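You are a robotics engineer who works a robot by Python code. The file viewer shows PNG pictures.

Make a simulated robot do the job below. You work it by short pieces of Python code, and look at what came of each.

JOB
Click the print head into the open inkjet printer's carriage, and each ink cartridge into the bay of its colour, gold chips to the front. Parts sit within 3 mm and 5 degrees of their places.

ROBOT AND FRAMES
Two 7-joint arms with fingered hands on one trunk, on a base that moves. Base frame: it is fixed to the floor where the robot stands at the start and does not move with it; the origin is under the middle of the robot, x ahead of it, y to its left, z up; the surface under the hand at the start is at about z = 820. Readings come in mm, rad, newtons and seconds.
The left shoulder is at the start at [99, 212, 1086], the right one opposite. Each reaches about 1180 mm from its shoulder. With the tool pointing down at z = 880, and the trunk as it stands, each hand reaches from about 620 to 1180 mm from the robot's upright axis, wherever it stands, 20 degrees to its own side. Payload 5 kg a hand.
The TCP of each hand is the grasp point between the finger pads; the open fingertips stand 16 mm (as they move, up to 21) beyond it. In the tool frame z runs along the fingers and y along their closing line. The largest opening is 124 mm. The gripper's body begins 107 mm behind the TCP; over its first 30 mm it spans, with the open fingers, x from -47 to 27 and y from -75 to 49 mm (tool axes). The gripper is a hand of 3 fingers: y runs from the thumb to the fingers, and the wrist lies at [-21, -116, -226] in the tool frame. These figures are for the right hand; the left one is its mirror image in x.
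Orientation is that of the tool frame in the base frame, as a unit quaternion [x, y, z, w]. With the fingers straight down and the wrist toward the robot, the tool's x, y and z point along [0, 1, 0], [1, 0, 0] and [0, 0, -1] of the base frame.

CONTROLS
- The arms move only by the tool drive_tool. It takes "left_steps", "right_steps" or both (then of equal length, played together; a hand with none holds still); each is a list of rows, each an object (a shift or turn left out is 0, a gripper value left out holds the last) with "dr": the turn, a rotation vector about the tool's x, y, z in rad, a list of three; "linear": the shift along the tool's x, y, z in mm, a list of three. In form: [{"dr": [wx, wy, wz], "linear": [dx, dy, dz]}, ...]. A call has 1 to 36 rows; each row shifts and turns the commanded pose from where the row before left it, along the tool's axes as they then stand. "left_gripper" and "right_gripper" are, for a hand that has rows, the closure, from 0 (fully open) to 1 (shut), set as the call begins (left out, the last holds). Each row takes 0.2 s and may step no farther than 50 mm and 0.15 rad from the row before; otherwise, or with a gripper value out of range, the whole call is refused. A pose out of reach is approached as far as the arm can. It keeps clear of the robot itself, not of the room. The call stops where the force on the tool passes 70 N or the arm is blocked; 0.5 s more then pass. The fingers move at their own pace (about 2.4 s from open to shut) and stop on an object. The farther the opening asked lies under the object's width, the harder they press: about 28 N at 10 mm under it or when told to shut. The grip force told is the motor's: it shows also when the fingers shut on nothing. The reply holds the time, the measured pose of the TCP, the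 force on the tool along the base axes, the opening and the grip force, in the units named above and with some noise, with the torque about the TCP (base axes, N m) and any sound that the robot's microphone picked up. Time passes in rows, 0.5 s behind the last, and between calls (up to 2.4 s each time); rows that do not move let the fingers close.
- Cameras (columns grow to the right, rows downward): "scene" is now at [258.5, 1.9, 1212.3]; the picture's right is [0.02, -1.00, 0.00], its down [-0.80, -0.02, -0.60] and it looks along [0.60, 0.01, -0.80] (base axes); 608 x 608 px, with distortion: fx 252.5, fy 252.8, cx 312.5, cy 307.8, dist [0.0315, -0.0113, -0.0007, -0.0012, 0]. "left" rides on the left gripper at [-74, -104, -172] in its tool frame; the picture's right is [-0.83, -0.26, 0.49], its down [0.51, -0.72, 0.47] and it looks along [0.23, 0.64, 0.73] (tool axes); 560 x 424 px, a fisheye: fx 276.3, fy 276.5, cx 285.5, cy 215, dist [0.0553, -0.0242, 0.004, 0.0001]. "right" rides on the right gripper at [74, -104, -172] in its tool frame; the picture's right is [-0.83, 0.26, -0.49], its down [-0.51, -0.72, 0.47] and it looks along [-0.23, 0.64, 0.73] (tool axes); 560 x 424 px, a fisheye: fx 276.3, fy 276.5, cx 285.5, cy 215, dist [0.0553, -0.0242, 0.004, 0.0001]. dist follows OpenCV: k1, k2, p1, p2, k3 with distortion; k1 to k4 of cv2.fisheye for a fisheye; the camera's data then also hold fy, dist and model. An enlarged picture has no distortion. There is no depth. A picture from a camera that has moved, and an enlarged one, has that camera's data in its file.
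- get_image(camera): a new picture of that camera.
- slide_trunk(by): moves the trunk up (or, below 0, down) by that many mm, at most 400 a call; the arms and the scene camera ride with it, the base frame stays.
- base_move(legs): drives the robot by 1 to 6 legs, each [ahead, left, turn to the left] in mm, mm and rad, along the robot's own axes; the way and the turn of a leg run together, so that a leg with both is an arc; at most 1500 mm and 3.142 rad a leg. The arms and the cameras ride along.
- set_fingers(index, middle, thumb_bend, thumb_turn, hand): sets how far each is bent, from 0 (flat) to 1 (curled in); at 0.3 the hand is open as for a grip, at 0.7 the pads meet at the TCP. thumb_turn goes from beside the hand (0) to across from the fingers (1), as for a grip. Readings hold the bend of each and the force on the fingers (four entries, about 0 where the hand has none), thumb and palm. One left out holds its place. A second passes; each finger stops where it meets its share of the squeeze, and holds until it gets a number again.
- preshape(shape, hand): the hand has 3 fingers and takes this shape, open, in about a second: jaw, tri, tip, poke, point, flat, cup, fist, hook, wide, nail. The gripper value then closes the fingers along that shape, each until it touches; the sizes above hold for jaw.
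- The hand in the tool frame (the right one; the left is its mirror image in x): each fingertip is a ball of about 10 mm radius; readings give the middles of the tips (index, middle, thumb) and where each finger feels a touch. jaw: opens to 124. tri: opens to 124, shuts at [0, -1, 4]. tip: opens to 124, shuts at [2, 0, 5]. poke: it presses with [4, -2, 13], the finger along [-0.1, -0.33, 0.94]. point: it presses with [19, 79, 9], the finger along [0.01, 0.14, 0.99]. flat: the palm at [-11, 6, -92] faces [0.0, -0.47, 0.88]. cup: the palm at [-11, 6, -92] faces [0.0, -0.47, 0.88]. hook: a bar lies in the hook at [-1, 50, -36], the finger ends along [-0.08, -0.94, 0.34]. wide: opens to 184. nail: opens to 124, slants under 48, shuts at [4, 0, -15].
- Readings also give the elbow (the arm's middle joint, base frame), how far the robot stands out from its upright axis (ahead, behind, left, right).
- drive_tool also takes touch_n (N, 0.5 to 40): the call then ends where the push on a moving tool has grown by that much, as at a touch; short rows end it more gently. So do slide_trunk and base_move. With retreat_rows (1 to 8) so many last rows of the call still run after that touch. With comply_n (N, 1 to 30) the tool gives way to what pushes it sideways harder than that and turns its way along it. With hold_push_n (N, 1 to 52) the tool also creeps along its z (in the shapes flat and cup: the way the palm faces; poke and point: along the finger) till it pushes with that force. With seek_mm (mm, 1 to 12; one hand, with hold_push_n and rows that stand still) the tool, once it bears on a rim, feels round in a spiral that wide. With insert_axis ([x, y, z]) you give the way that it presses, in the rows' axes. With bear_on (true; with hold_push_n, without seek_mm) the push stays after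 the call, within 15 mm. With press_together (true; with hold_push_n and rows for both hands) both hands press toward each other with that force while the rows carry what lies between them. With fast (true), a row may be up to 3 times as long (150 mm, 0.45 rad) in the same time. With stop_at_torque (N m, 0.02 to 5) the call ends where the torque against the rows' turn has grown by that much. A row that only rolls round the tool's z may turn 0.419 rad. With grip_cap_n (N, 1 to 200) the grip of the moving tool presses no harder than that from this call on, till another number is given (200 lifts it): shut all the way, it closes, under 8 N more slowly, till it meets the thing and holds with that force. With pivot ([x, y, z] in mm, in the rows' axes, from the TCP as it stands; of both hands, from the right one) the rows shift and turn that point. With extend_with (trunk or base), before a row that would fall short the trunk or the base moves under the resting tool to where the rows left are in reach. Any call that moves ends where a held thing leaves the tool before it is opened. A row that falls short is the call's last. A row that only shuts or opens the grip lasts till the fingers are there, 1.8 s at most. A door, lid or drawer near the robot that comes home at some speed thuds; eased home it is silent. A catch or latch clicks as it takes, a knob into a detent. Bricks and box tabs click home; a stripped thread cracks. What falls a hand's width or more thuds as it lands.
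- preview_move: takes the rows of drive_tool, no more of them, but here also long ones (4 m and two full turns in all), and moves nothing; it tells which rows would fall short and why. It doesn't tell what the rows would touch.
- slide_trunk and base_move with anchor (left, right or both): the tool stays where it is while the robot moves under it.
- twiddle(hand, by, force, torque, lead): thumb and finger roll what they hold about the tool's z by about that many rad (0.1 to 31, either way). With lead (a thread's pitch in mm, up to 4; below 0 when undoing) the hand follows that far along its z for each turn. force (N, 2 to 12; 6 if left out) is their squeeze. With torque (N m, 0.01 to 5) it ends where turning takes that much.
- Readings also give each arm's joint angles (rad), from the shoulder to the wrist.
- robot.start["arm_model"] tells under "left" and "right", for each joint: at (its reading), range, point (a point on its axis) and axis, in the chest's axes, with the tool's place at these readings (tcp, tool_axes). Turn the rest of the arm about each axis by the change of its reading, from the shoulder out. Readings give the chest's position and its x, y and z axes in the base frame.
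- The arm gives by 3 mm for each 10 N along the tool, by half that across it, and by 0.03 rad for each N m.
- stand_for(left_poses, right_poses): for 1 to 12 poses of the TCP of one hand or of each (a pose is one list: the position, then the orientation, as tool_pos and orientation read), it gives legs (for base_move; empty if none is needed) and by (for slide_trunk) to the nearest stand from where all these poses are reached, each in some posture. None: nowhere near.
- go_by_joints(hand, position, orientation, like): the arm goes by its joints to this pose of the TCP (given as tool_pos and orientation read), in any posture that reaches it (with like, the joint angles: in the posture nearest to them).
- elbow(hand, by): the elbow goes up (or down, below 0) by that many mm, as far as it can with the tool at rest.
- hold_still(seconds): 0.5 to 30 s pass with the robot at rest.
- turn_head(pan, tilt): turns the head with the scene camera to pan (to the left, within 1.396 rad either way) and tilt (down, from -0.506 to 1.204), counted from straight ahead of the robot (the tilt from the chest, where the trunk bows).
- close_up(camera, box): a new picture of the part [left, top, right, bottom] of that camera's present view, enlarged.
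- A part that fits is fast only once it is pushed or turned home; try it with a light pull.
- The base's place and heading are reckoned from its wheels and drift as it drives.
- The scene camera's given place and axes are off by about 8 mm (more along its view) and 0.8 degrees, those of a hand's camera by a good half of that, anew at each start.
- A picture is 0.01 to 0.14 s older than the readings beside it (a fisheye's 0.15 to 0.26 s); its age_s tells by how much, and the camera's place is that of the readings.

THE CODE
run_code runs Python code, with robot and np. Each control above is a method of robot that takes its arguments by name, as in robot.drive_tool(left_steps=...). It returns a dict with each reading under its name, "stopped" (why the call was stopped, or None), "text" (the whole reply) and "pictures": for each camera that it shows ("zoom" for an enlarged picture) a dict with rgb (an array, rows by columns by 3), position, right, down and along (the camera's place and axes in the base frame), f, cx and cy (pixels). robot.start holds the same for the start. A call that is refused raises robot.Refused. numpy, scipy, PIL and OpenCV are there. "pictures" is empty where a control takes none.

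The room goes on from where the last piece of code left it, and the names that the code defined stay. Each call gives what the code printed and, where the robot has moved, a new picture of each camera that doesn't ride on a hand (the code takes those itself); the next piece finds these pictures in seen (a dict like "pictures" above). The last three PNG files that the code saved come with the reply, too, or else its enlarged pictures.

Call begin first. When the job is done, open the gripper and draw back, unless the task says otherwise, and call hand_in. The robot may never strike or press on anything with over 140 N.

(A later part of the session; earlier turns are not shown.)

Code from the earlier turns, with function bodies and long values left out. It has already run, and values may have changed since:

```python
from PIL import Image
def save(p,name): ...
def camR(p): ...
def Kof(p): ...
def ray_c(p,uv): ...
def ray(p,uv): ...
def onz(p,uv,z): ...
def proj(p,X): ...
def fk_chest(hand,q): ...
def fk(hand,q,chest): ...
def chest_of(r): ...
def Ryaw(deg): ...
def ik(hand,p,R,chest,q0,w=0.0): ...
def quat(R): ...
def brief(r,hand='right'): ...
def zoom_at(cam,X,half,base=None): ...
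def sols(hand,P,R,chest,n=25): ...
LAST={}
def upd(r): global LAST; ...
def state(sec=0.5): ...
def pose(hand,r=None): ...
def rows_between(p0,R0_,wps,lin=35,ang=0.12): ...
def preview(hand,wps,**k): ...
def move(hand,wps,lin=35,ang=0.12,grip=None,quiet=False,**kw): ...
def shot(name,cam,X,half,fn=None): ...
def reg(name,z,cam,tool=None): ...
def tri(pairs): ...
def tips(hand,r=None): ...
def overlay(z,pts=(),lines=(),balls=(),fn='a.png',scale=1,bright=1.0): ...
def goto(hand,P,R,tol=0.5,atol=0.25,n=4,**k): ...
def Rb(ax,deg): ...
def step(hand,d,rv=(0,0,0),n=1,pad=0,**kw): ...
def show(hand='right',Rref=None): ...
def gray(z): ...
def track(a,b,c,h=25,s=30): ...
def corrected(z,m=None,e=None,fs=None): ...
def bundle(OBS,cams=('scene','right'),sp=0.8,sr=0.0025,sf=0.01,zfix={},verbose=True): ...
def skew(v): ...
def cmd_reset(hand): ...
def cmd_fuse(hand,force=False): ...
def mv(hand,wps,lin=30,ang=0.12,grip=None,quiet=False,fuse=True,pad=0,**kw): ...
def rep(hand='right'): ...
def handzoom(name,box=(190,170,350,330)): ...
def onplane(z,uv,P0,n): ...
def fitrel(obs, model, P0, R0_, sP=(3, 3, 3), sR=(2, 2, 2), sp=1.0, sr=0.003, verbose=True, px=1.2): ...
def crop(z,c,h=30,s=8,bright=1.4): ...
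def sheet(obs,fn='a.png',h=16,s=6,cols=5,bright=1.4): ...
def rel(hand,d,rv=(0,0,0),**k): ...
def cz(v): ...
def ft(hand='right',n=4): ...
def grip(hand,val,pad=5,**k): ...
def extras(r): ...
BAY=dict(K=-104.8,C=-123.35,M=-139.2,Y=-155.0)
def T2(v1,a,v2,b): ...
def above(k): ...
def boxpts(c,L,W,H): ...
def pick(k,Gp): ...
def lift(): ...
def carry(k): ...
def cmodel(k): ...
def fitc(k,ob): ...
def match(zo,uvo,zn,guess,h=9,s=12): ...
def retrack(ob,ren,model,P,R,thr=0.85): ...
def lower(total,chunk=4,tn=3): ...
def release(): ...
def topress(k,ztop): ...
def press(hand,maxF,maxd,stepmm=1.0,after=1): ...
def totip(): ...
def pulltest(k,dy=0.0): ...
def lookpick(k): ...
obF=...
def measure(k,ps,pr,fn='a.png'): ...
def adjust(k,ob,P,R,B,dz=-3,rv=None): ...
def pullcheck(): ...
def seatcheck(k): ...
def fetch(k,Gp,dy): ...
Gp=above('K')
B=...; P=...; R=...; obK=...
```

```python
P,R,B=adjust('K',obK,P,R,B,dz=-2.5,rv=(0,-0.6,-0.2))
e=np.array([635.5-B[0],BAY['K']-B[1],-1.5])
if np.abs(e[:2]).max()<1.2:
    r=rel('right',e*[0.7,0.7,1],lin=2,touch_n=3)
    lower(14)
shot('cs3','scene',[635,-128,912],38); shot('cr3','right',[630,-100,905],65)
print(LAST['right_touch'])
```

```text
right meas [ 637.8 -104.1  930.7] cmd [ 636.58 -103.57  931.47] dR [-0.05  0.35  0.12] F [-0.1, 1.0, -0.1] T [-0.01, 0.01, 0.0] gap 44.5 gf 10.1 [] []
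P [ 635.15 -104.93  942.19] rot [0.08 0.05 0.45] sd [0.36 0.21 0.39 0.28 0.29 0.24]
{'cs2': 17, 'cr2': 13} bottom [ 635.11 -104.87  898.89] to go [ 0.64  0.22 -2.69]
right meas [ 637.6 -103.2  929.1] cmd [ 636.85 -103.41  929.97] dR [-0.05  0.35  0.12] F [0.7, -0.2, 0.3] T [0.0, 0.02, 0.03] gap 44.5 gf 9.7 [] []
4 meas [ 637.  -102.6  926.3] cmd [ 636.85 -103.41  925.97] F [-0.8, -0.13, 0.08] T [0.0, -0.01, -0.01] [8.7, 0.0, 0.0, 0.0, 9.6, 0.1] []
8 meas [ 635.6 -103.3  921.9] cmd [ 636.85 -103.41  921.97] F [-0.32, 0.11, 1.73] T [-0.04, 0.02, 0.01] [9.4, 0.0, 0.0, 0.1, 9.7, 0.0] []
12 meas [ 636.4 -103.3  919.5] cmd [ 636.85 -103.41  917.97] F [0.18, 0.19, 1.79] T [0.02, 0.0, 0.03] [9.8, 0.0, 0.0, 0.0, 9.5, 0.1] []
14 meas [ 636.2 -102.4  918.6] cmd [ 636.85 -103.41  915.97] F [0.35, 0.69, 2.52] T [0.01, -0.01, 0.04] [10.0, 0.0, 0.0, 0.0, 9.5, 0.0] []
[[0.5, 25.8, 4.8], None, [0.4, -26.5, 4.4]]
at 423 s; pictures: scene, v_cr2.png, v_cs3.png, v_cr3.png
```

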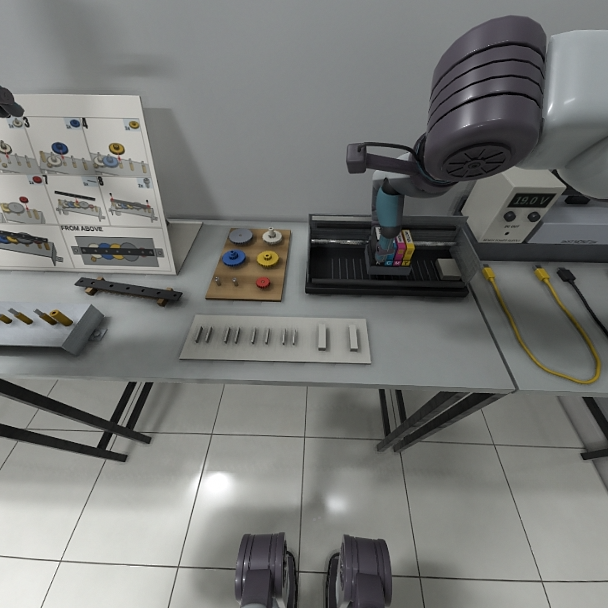

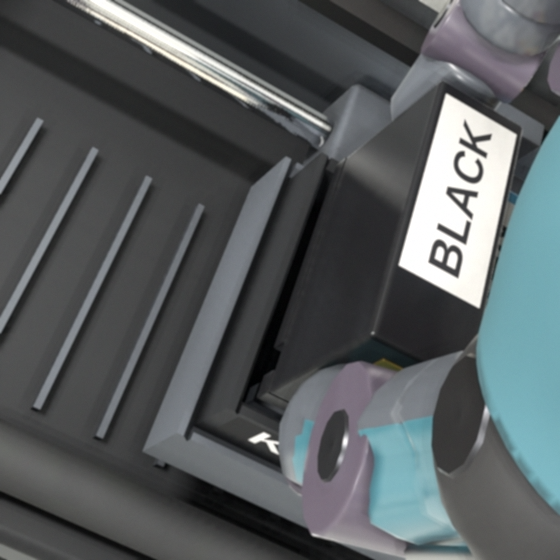

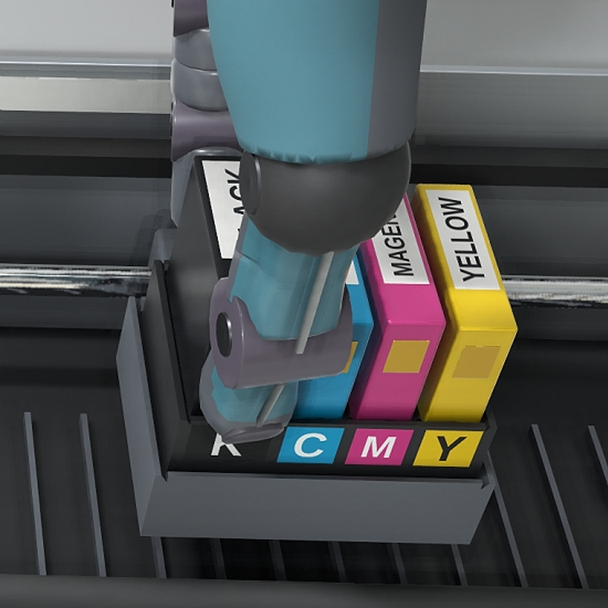

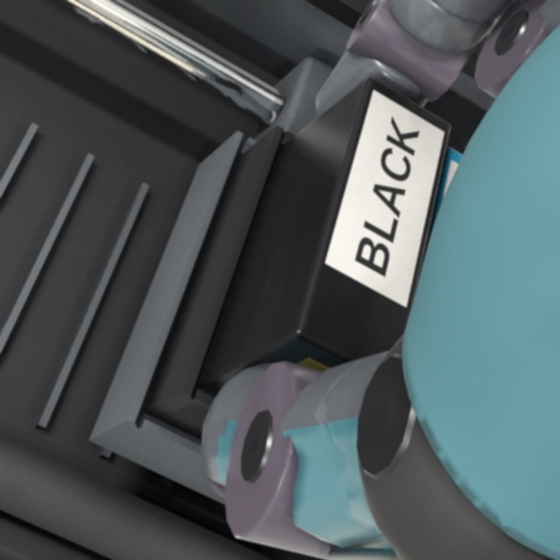

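```python
c=press('right',10.5,13,after=0)
if c:
    pullcheck(); release(); seatcheck('K')
else:
    shot('cs3','scene',[635,-128,912],38); shot('cr3','right',[630,-100,905],65)
```

```text
1.0 [ 636.7 -103.3  915.6] F [-0.35  0.22  2.54] T [0.0, 0.09, -0.01] [[1.2, 25.3, 3.6], None, [-0.4, -27.1, 2.6]] []
2.0 [ 636.7 -101.8  915.2] F [-1.34  0.    3.66] T [0.02, 0.03, -0.01] [[0.5, 24.3, 3.3], None, [-0.1, -27.1, 3.1]] []
3.0 [ 636.6 -101.7  915.1] F [-0.67  0.02  4.52] T [-0.02, 0.01, -0.04] [[1.1, 23.6, 4.5], None, [0.6, -28.5, 3.6]] []
4.0 [ 636.9 -101.3  913.2] F [-0.52  0.1   5.89] T [-0.02, 0.0, -0.02] [[1.5, 24.3, 3.4], None, [0.3, -28.4, 3.4]] []
5.0 [ 635.7 -103.4  913.6] F [-0.38  0.16  7.66] T [-0.04, 0.02, 0.0] [[1.1, 23.7, 4.2], None, [0.0, -28.6, 3.2]] []
6.0 [ 635.5 -103.4  913.7] F [-1.53 -0.11  8.4 ] T [-0.02, 0.02, 0.02] [[1.1, 26.1, 4.9], None, [-0.4, -27.4, 4.1]] []
7.0 [ 635.8 -103.2  913.4] F [-2.05 -0.58  8.5 ] T [0.01, 0.01, 0.06] [[1.2, 23.1, 5.4], None, [-0.4, -28.0, 3.5]] []
8.0 [ 636.9 -102.7  911.9] F [-1.05 -0.51  6.35] T [-0.04, 0.02, -0.02] [[0.9, 25.0, 5.0], None, [0.3, -27.3, 3.9]] []
9.0 [ 637.3 -103.   910.2] F [-1.95 -0.73  6.96] T [0.02, 0.08, 0.07] [[0.3, 25.1, 4.9], None, [0.1, -27.5, 4.0]] ['heard: snap']
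0 [ 637.1 -103.   910.4] [-0.67 -0.36  5.64] []
1 [ 637.  -103.1  910.6] [-0.54 -0.18  3.5 ] []
2 [ 636.1 -101.6  911.6] [-0.35  0.35  1.09] []
3 [ 636.1 -101.6  911.6] [-0.83  0.14  0.39] []
4 [ 636.5 -102.   911.7] [-1.55  1.91  0.26] []
5 [ 636.4 -101.9  911.9] [-0.79  0.85 -2.54] []
6 [ 636.4 -102.9  910.7] [-0.9   0.13 -4.45] []
right meas [ 636.8 -102.8  910.2] cmd [ 636.85 -103.41  910.17] dR [-0.05 -0.14  0.2 ] F [-0.5, 0.2, 1.6] T [0.0, 0.04, 0.0] gap 46.2 gf 10.0 [] []
right meas [ 637.2 -103.4  909.1] cmd [ 636.85 -103.41  910.17] dR [-0.05 -0.14  0.28] F [-0.5, 0.1, -0.1] T [0.03, 0.02, -0.03] gap 55.0 gf 0.0 [] []
    [0.0, 0.0, 0.1, 0.1, 0.0, 0.0] [[0.2, 36.6, 4.9], [-11.3, -4.8, -57.4], [0.5, -39.1, 4.4]] None
[]
right meas [ 637.7 -102.2  940.5] cmd [ 636.85 -103.41  940.17] dR [-0.05 -0.14  0.28] F [-0.5, 0.5, 0.0] T [-0.02, 0.01, -0.01] gap 55.0 gf 0.1 [] []
right meas [ 636.4 -103.2  969.3] cmd [ 636.69 -103.34  969.89] dR [-0.04 -0.11  0.09] F [-0.5, -0.1, -0.5] T [0.0, -0.02, 0.02] gap 55.0 gf 0.0 [] []
at 442 s; pictures: scene, v_cs5.png, v_cr5.png
```

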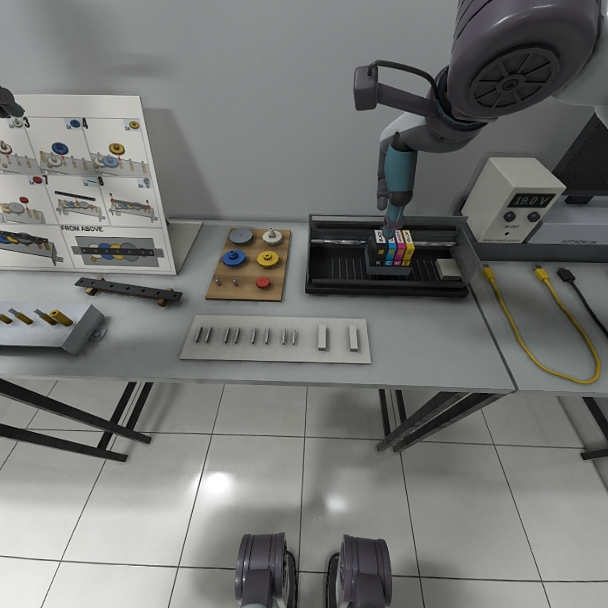

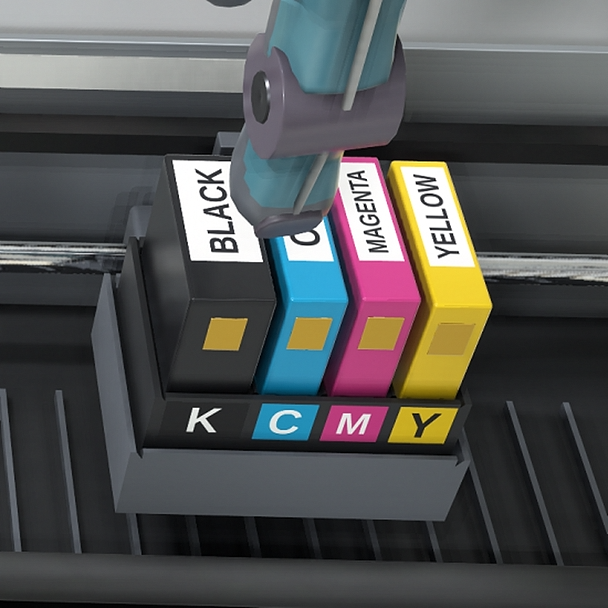

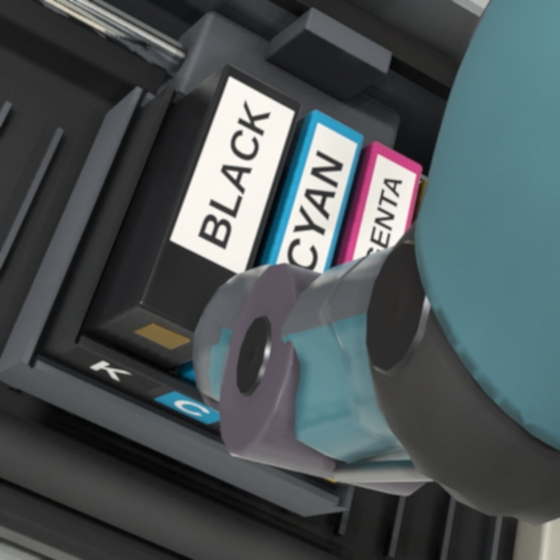

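```python
r=rel('right',[0,0,15],lin=15,fuse=True)
for k in ('K','C','M'):
    print('---',k); r=topress(k,922.0)
    if r['stopped']: press('right',9,8,after=5)
    r=rel('right',[0,0,12],lin=3,quiet=True); print(extras(r)); r=rel('right',[0,0,22],lin=11,fuse=True)
r=mv('right',[([635,-135,1000],Ryaw(0))],lin=15); state()
shot('fs','scene',[635,-130,900],38); shot('fr','right',[632,-128,905],52)
```

```text
right meas [ 638.5 -103.5  983.5] cmd [ 637.16 -103.39  984.53] dR [ 0.1  -0.1   0.07] F [-0.2, -0.2, 0.1] T [-0.01, 0.0, 0.04] gap 55.0 gf 0.1 [] []
--- K
right meas [ 630.2 -109.1  957.5] cmd [ 630.43 -108.98  958.27] dR [-0.13 -0.13  0.  ] F [0.1, -0.1, 0.5] T [-0.01, 0.0, -0.03] gap 0.0 gf 0.1 [] []
right meas [ 629.9 -107.8  944.9] cmd [ 630.37 -108.72  943.79] dR [-0.    0.14  0.  ] F [-0.3, -0.3, -0.3] T [0.02, -0.03, -0.02] gap 0.0 gf 0.0 [] []
right meas [ 630.1 -108.5  941.4] cmd [ 630.37 -108.72  941.4 ] dR [-0.08  0.22  0.  ] F [-0.5, 0.0, -0.2] T [-0.02, -0.01, -0.02] gap 0.0 gf 0.0 ["stopped in row 4 (right hand): the force on the tool changed by as much as was asked; the commanded pose now lies on the row's line, as far along as the tool got"] []
None [0.1, 0.0, 0.0, 0.0, 0.0, 0.1] [[3.6, 9.3, 5.9], [-13.1, -4.6, -57.3], [51.1, 44.9, -36.5]] ["stopped in row 4 (right hand): the force on the tool changed by as much as was asked; the commanded pose now lies on the row's line, as far along as the tool got"]
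1.0 [ 630.9 -108.1  941.5] F [ 0.28 -0.15  1.65] T [0.0, 0.0, 0.01] [[7.1, 12.6, 16.8], None, None] []
2.0 [ 630.7 -107.9  941. ] F [-0.93  0.02  2.57] T [-0.02, -0.03, 0.03] [[6.9, 14.2, 15.2], None, None] []
3.0 [ 630.8 -108.1  939.9] F [-0.04  0.01  1.37] T [-0.03, -0.01, 0.04] [[8.0, 6.0, 14.9], None, None] []
4.0 [ 630.4 -107.8  940.3] F [-2.07  0.    4.69] T [0.02, -0.03, -0.03] [[6.8, 11.4, 16.1], None, None] []
5.0 [ 631.8 -107.6  940.5] F [ 1.99 -0.18  5.02] T [0.02, -0.06, -0.01] [[7.4, 7.4, 15.7], None, None] []
6.0 [ 631.6 -108.2  936.5] F [ 1.55 -0.36  3.76] T [0.04, -0.03, -0.03] [[10.4, -0.4, 14.3], None, None] []
7.0 [ 630.3 -108.   937.5] F [ 1.25 -0.34  5.52] T [0.03, -0.01, 0.03] [[13.0, -1.8, 12.4], None, None] []
8.0 [ 630.9 -109.   936.6] F [0.47 0.76 5.23] T [-0.01, 0.01, -0.01] [[9.3, -4.5, 11.6], None, None] []
[]
right meas [ 630.2 -109.   969. ] cmd [ 630.33 -108.78  968.49] dR [ 0.07 -0.09  0.  ] F [0.1, -0.3, 0.8] T [0.0, -0.02, 0.01] gap 0.0 gf 0.0 [] []
--- C
right meas [ 630.4 -127.1  959.5] cmd [ 630.48 -127.54  958.92] dR [ 0. -0.  0.] F [-0.1, -0.6, 0.0] T [-0.01, -0.03, -0.01] gap 0.0 gf 0.0 [] []
right meas [ 631.  -128.2  943.5] cmd [ 630.59 -127.75  943.5 ] dR [ 0.  0. -0.] F [-0.4, -0.3, -0.7] T [-0.01, -0.05, -0.02] gap 0.0 gf 0.1 [] []
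right meas [ 632.1 -127.6  941.4] cmd [ 630.59 -127.75  941.4 ] dR [ 0.  0. -0.] F [-0.9, 0.1, 1.8] T [0.03, -0.03, -0.03] gap 0.0 gf 0.0 ["stopped in row 4 (right hand): the force on the tool changed by as much as was asked; the commanded pose now lies on the row's line, as far along as the tool got"] []
[[6.7, 15.2, 16.6], None, None] [0.7, 0.0, 0.0, 0.1, 0.0, 0.0] [[2.3, 9.6, 5.5], [-13.1, -4.6, -57.3], [52.4, 45.4, -36.6]] ["stopped in row 4 (right hand): the force on the tool changed by as much as was asked; the commanded pose now lies on the row's line, as far along as the tool got"]
1.0 [ 631.8 -127.5  940.9] F [ 0.09 -0.2   1.37] T [0.03, -0.03, 0.01] [[6.7, 11.7, 17.0], None, None] []
2.0 [ 630.7 -127.8  939.3] F [0.37 0.08 1.87] T [0.0, -0.02, -0.02] [[7.2, 9.1, 15.2], None, None] []
3.0 [ 632.1 -126.9  939.8] F [ 0.59 -0.2   2.41] T [0.01, -0.03, -0.03] [[8.4, 6.1, 14.8], None, None] []
4.0 [ 631.6 -126.7  939.5] F [-0.71 -0.08  2.64] T [0.04, -0.02, 0.06] [[7.6, 4.8, 15.4], None, None] []
5.0 [ 632.6 -126.8  939.6] F [ 1.03 -0.05  4.69] T [0.02, -0.02, -0.01] [[7.7, 3.8, 14.9], None, None] []
6.0 [ 631.7 -128.   939.6] F [ 0.28 -0.06  6.19] T [0.03, -0.05, -0.02] [[7.6, 4.2, 14.5], None, None] []
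7.0 [ 630.7 -127.3  937.4] F [ 2.19 -0.31  6.76] T [0.04, 0.02, 0.01] [[10.9, 1.1, 14.0], None, None] []
8.0 [ 631.3 -127.8  935.3] F [ 0.59 -0.67  4.29] T [0.02, -0.02, -0.05] [[10.0, -5.1, 11.6], None, None] []
[]
right meas [ 630.7 -128.7  967.8] cmd [ 630.61 -127.95  967.68] dR [-0.07 -0.07 -0.  ] F [0.4, -0.5, -0.8] T [0.03, 0.0, -0.01] gap 0.0 gf 0.0 [] []
--- M
right meas [ 630.7 -143.9  958. ] cmd [ 630.54 -143.58  958.29] dR [-0.  0. -0.] F [-0.2, 0.6, -0.6] T [0.0, -0.04, -0.01] gap 0.0 gf 0.0 [] []
right meas [ 631.  -143.4  945. ] cmd [ 630.59 -143.48  943.96] dR [ 0.  0. -0.] F [-0.9, 0.2, 0.3] T [0.01, 0.01, -0.02] gap 0.0 gf 0.1 [] []
right meas [ 631.  -142.2  942.5] cmd [ 630.59 -143.48  942.5 ] dR [-0.08 -0.08 -0.  ] F [0.3, -0.1, -0.2] T [0.01, 0.0, 0.03] gap 0.0 gf 0.0 ["stopped in row 5 (right hand): the force on the tool changed by as much as was asked; the commanded pose now lies on the row's line, as far along as the tool got"] []
None [0.0, 0.1, 0.1, 0.0, 0.1, 0.1] [[2.4, 8.2, 6.5], [-13.1, -4.6, -57.3], [50.5, 45.2, -37.1]] ["stopped in row 5 (right hand): the force on the tool changed by as much as was asked; the commanded pose now lies on the row's line, as far along as the tool got"]
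1.0 [ 629.9 -143.   940.8] F [0.21 0.1  1.54] T [0.0, -0.05, -0.04] [[7.0, 10.7, 16.9], None, None] []
2.0 [ 631.6 -143.5  939.5] F [-0.55  0.34  1.12] T [-0.02, 0.03, -0.01] [[8.3, 6.7, 14.5], None, None] []
3.0 [ 628.9 -142.9  938.5] F [ 0.34 -0.57  2.09] T [0.01, 0.01, -0.01] None []
4.0 [ 630.3 -143.3  939.5] F [-1.87  0.34  5.02] T [0.03, -0.02, 0.05] [[7.4, 8.9, 14.7], None, None] []
5.0 [ 631.6 -143.1  940.3] F [0.63 0.45 5.92] T [0.09, -0.05, 0.01] [[8.1, 6.5, 14.5], None, None] []
6.0 [ 631.1 -143.   939.8] F [ 2.08 -0.51  6.75] T [0.07, -0.04, 0.01] [[8.0, 5.3, 14.7], None, None] []
7.0 [ 630.9 -143.3  937. ] F [ 1.8  -0.13  5.76] T [0.07, -0.03, -0.01] [[9.5, -2.1, 13.1], None, None] []
8.0 [ 631.1 -143.2  936.7] F [ 2.7  -0.82  7.63] T [0.07, 0.0, -0.04] [[9.2, -3.2, 12.3], None, None] []
[]
right meas [ 632.3 -143.3  967.3] cmd [ 630.94 -143.45  967.67] dR [ 0.07 -0.07 -0.  ] F [0.5, -0.1, 0.5] T [0.04, 0.0, -0.02] gap 0.0 gf 0.0 [] []
right meas [ 635.7 -134.6 1000.7] cmd [ 635.14 -134.92 1000.3 ] dR [ 0. -0. -0.] F [-1.1, -0.5, 0.2] T [0.01, -0.01, 0.01] gap 0.0 gf 0.0 [] []
at 493 s; pictures: scene, v_fs.png, v_fr.png
```

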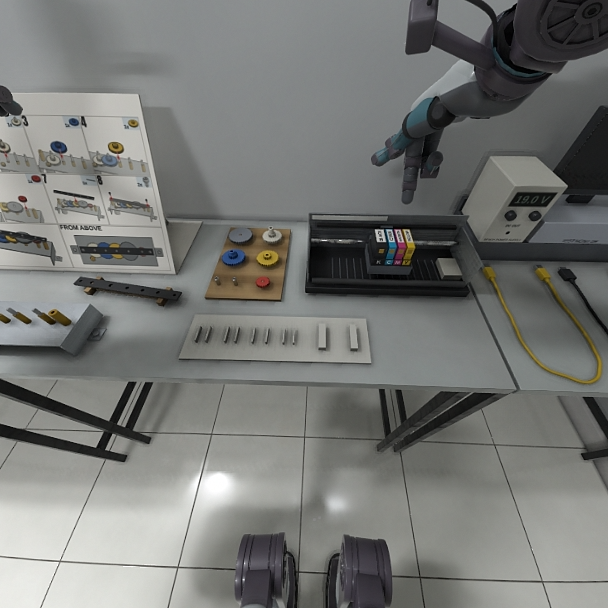

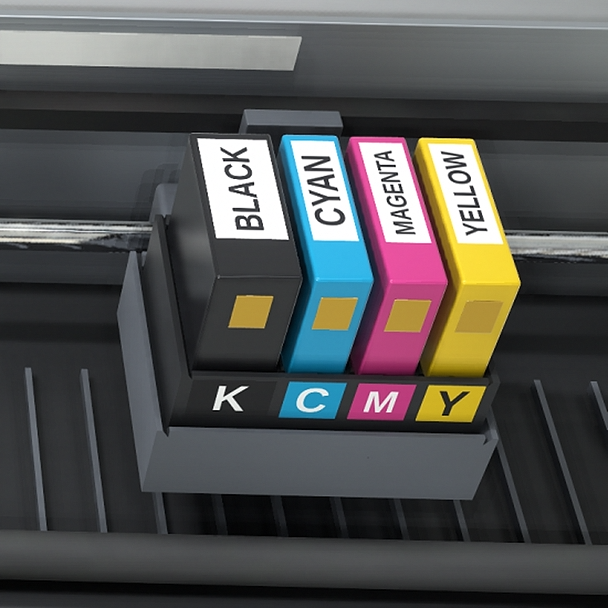

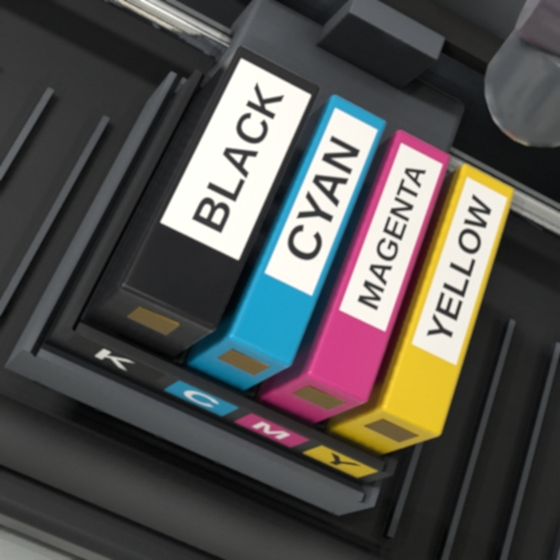

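```python
base=retrack(obF,{'cs':'fs','cr':'fr'},{},None,None,thr=0.88)
base['fr'].update(C_fl=(172,71),Cb_nl=(6,364),LC_bl=(164,390),LC_br=(222,417),LM_bl=(236,424),LM_br=(291,450),LY_bl=(304,455),LY_br=(360,480))
L={'K':(((197,138),(241,58)),((265,140),(312,95)),((215,238),(161,222)),((288,240),(238,260))),
   'C':(((288,140),(335,107)),((335,141),(378,129)),((311,240),(265,273)),((359,241),(312,296))),
   'M':(((357,142),(401,142)),((402,143),(444,164)),((384,242),(339,309)),((431,243),(385,332))),
   'Y':(((427,143),(468,177)),((471,144),(508,198)),((457,243),(412,343)),((503,244),(455,365)))}
for k,c in L.items():
    ob={v:dict(o) for v,o in base.items()}
    for n,(a_,b_) in zip(('l_fl','l_fr','l_nl','l_nr'),c): ob['fs'][n]=a_; ob['fr'][n]=b_
    print(k,'bay y',BAY[k],end='  '); fitrel(ob,cmodel(k),np.array([635,BAY[k],921.6]),np.eye(3),verbose=False)
r=mv('right',[([645,-150,1070],Ryaw(0))],lin=20)
r=upd(robot.preshape(shape='jaw',hand='right')); r=grip('right',0.0)
r=mv('right',[([640,-230,1090],Ryaw(0))],lin=20); r=state(2)
p=robot.get_image(camera='scene')['pictures']['scene']
Image.fromarray(np.hstack([robot.start['pictures']['scene']['rgb'][80:420],p['rgb'][80:420]])).save('a.png')
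shot('fs2','scene',[635,-130,895],40)
```

```text
K bay y -104.65  P [ 635.53 -104.49  921.54] rot [ 0.46 -0.41  0.13] sd [0.3  0.15 0.36 0.93 0.47 0.3 ]
C bay y -123.35  P [ 635.48 -122.98  921.64] rot [-0.66 -0.44  0.11] sd [0.29 0.17 0.36 1.3  0.48 0.35]
M bay y -139.2  P [ 635.48 -138.86  921.51] rot [-0.57 -0.37  0.28] sd [0.3  0.19 0.36 1.28 0.48 0.34]
Y bay y -155.0  P [ 635.71 -154.87  921.44] rot [-0.04 -0.25 -0.03] sd [0.3  0.21 0.37 1.23 0.47 0.33]
right meas [ 645.4 -149.4 1069.2] cmd [ 645.09 -149.86 1069.72] dR [ 0.07 -0.07 -0.  ] F [0.5, -0.1, -0.1] T [-0.01, -0.03, 0.02] gap 0.0 gf 0.1 [] []
right meas [ 645.5 -149.3 1068.7] cmd [ 645.09 -149.86 1069.72] dR [-0.01  0.01 -0.  ] F [0.1, -0.6, 0.4] T [0.0, 0.01, -0.02] gap 52.7 gf 0.1 [] []
    [0.0, 0.0, 0.1, 0.0, 0.0, 0.0] [[9.4, 69.3, 4.9], [-16.5, 72.3, 3.7], [55.4, 47.9, -41.7]] None
right meas [ 640.2 -230.1 1091. ] cmd [ 640.05 -230.03 1090.34] dR [ 0.07 -0.07 -0.  ] F [-0.2, 0.4, -0.3] T [0.02, 0.01, 0.01] gap 52.7 gf 0.0 [] []
at 501 s; pictures: scene, a.png, v_fs2.png
```

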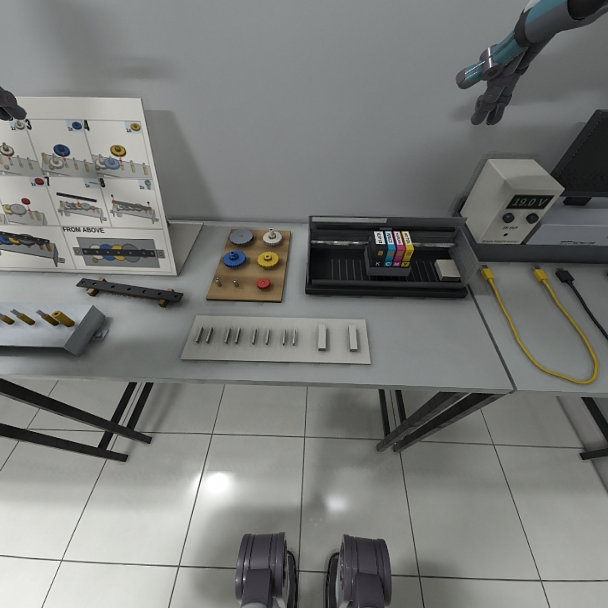

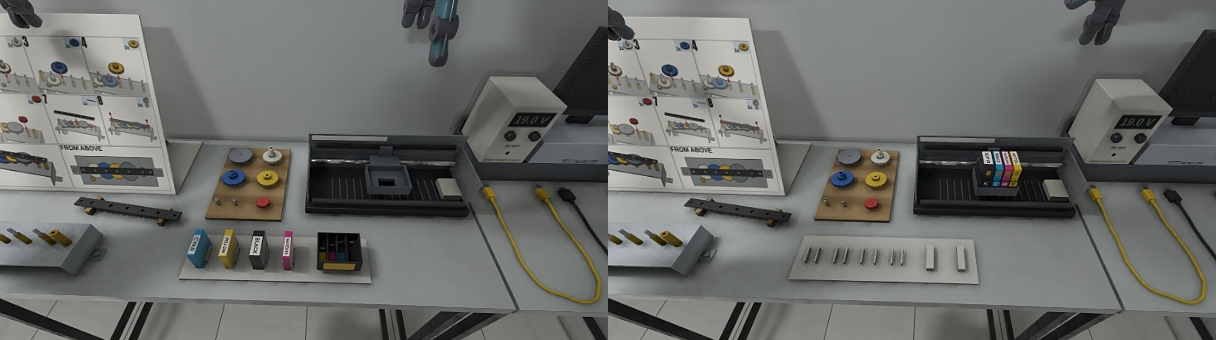

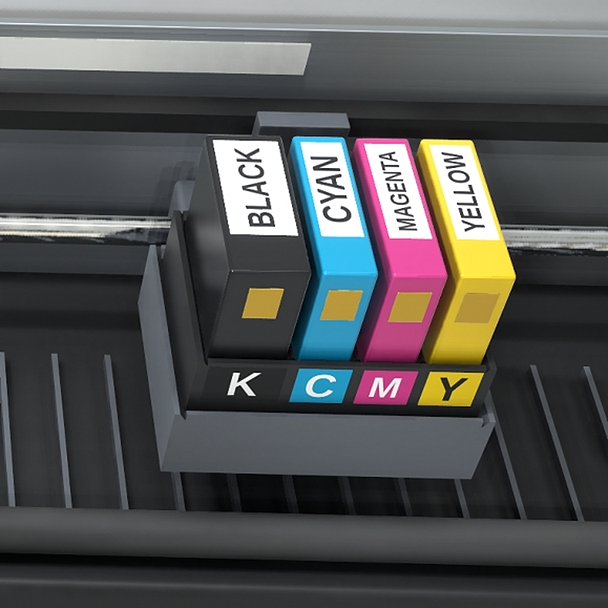

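```python
print([l for l in LAST['text'].split('\n') if l.startswith('right')])
r=upd(robot.set_fingers(index=0.3,middle=0.3,thumb_bend=0.3,thumb_turn=0.97,hand='right')); r=state(2)
print([l for l in r['text'].split('\n') if l.startswith('right')],extras(r))
```

```text
['right_tool_pos: [640.5, -230.0, 1091.2]', 'right_orientation: [0.707, 0.707, 0.0, 0.0]', 'right_ft_force: [-0.1, -0.8, 0.3]', 'right_mean force: [0.11, 0.06, -0.22]', 'right_wrist_torque: [0.03, 0.0, 0.01]', 'right_finger_gap: 52.7', 'right_grip_force: 0.1', 'right_shape: jaw', 'right_bend: [0.31, 0.3, 0.0, 0.0]', 'right_finger forces: [0.0, 0.0, 0.0, 0.0, 0.1, 0.1]', 'right_fingertips: [[9.4, 70.5, 4.2], [-16.5, 72.3, 3.7], [54.8, 48.0, -42.3]]', 'right_joint angles: [2.599, 1.11, -1.471, 2.196, 1.414, -1.536, 1.082]', 'right_elbow: [325.3, -624.7, 1191.6]']
['right_tool_pos: [640.4, -230.0, 1091.2]', 'right_orientation: [0.707, 0.707, 0.0, 0.0]', 'right_ft_force: [-0.5, -0.1, 0.5]', 'right_mean force: [-0.28, 0.01, -0.08]', 'right_wrist_torque: [0.0, -0.03, 0.0]', 'right_finger_gap: 132.6', 'right_grip_force: 0.1', 'right_shape: fingers', 'right_bend: [0.3, 0.3, 0.33, 0.63]', 'right_finger forces: [0.0, 0.1, 0.0, 0.0, 0.0, 0.1]', 'right_fingertips: [[9.4, 70.5, 4.2], [-16.5, 72.3, 3.7], [68.5, -63.6, -9.2]]', 'right_joint angles: [2.599, 1.11, -1.471, 2.196, 1.414, -1.536, 1.082]', 'right_elbow: [325.3, -624.7, 1191.6]'] []
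at 506 s; pictures: scene
```

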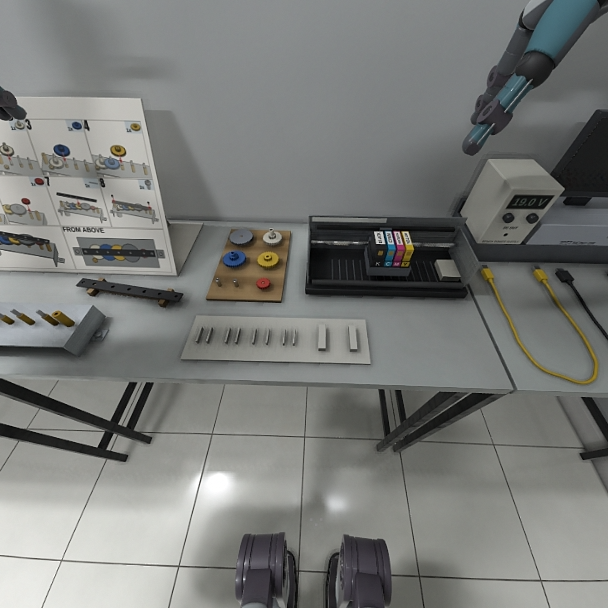

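```python
r=upd(robot.set_fingers(thumb_bend=0.3,thumb_turn=0.97,hand='right')); r=state(1)
r=upd(robot.preshape(shape='jaw',hand='right')); r=state(2)
print([l for l in r['text'].split('\n') if l.startswith('right')],extras(r))
shot('fs3','scene',[635,-130,895],40)
```

```text
['right_tool_pos: [640.5, -230.0, 1091.2]', 'right_orientation: [0.707, 0.707, 0.0, 0.0]', 'right_ft_force: [0.2, 0.2, 1.0]', 'right_mean force: [-0.04, -0.15, -0.12]', 'right_wrist_torque: [0.0, 0.0, 0.01]', 'right_finger_gap: 117.8', 'right_grip_force: 0.0', 'right_shape: jaw', 'right_bend: [0.3, 0.3, 0.33, 0.97]', 'right_finger forces: [0.0, 0.0, 0.1, 0.1, 0.0, 0.0]', 'right_fingertips: [[9.4, 70.5, 4.2], [-16.5, 72.3, 3.7], [0.7, -71.8, 2.2]]', 'right_joint angles: [2.599, 1.11, -1.471, 2.196, 1.414, -1.536, 1.082]', 'right_elbow: [325.3, -624.7, 1191.6]'] []
at 512 s; pictures: scene, v_fs3.png
```

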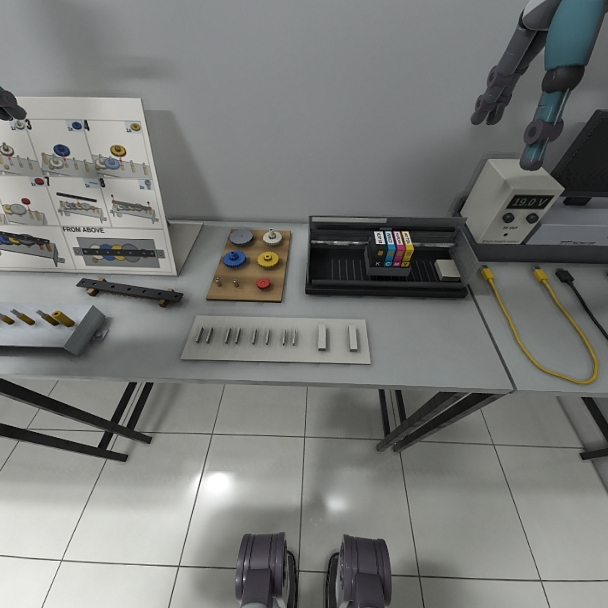

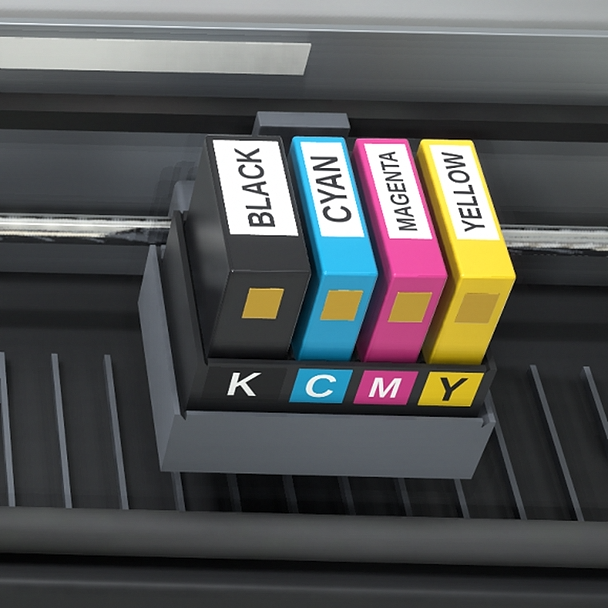

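Request:
hand_in()

```text
Handed in.
```

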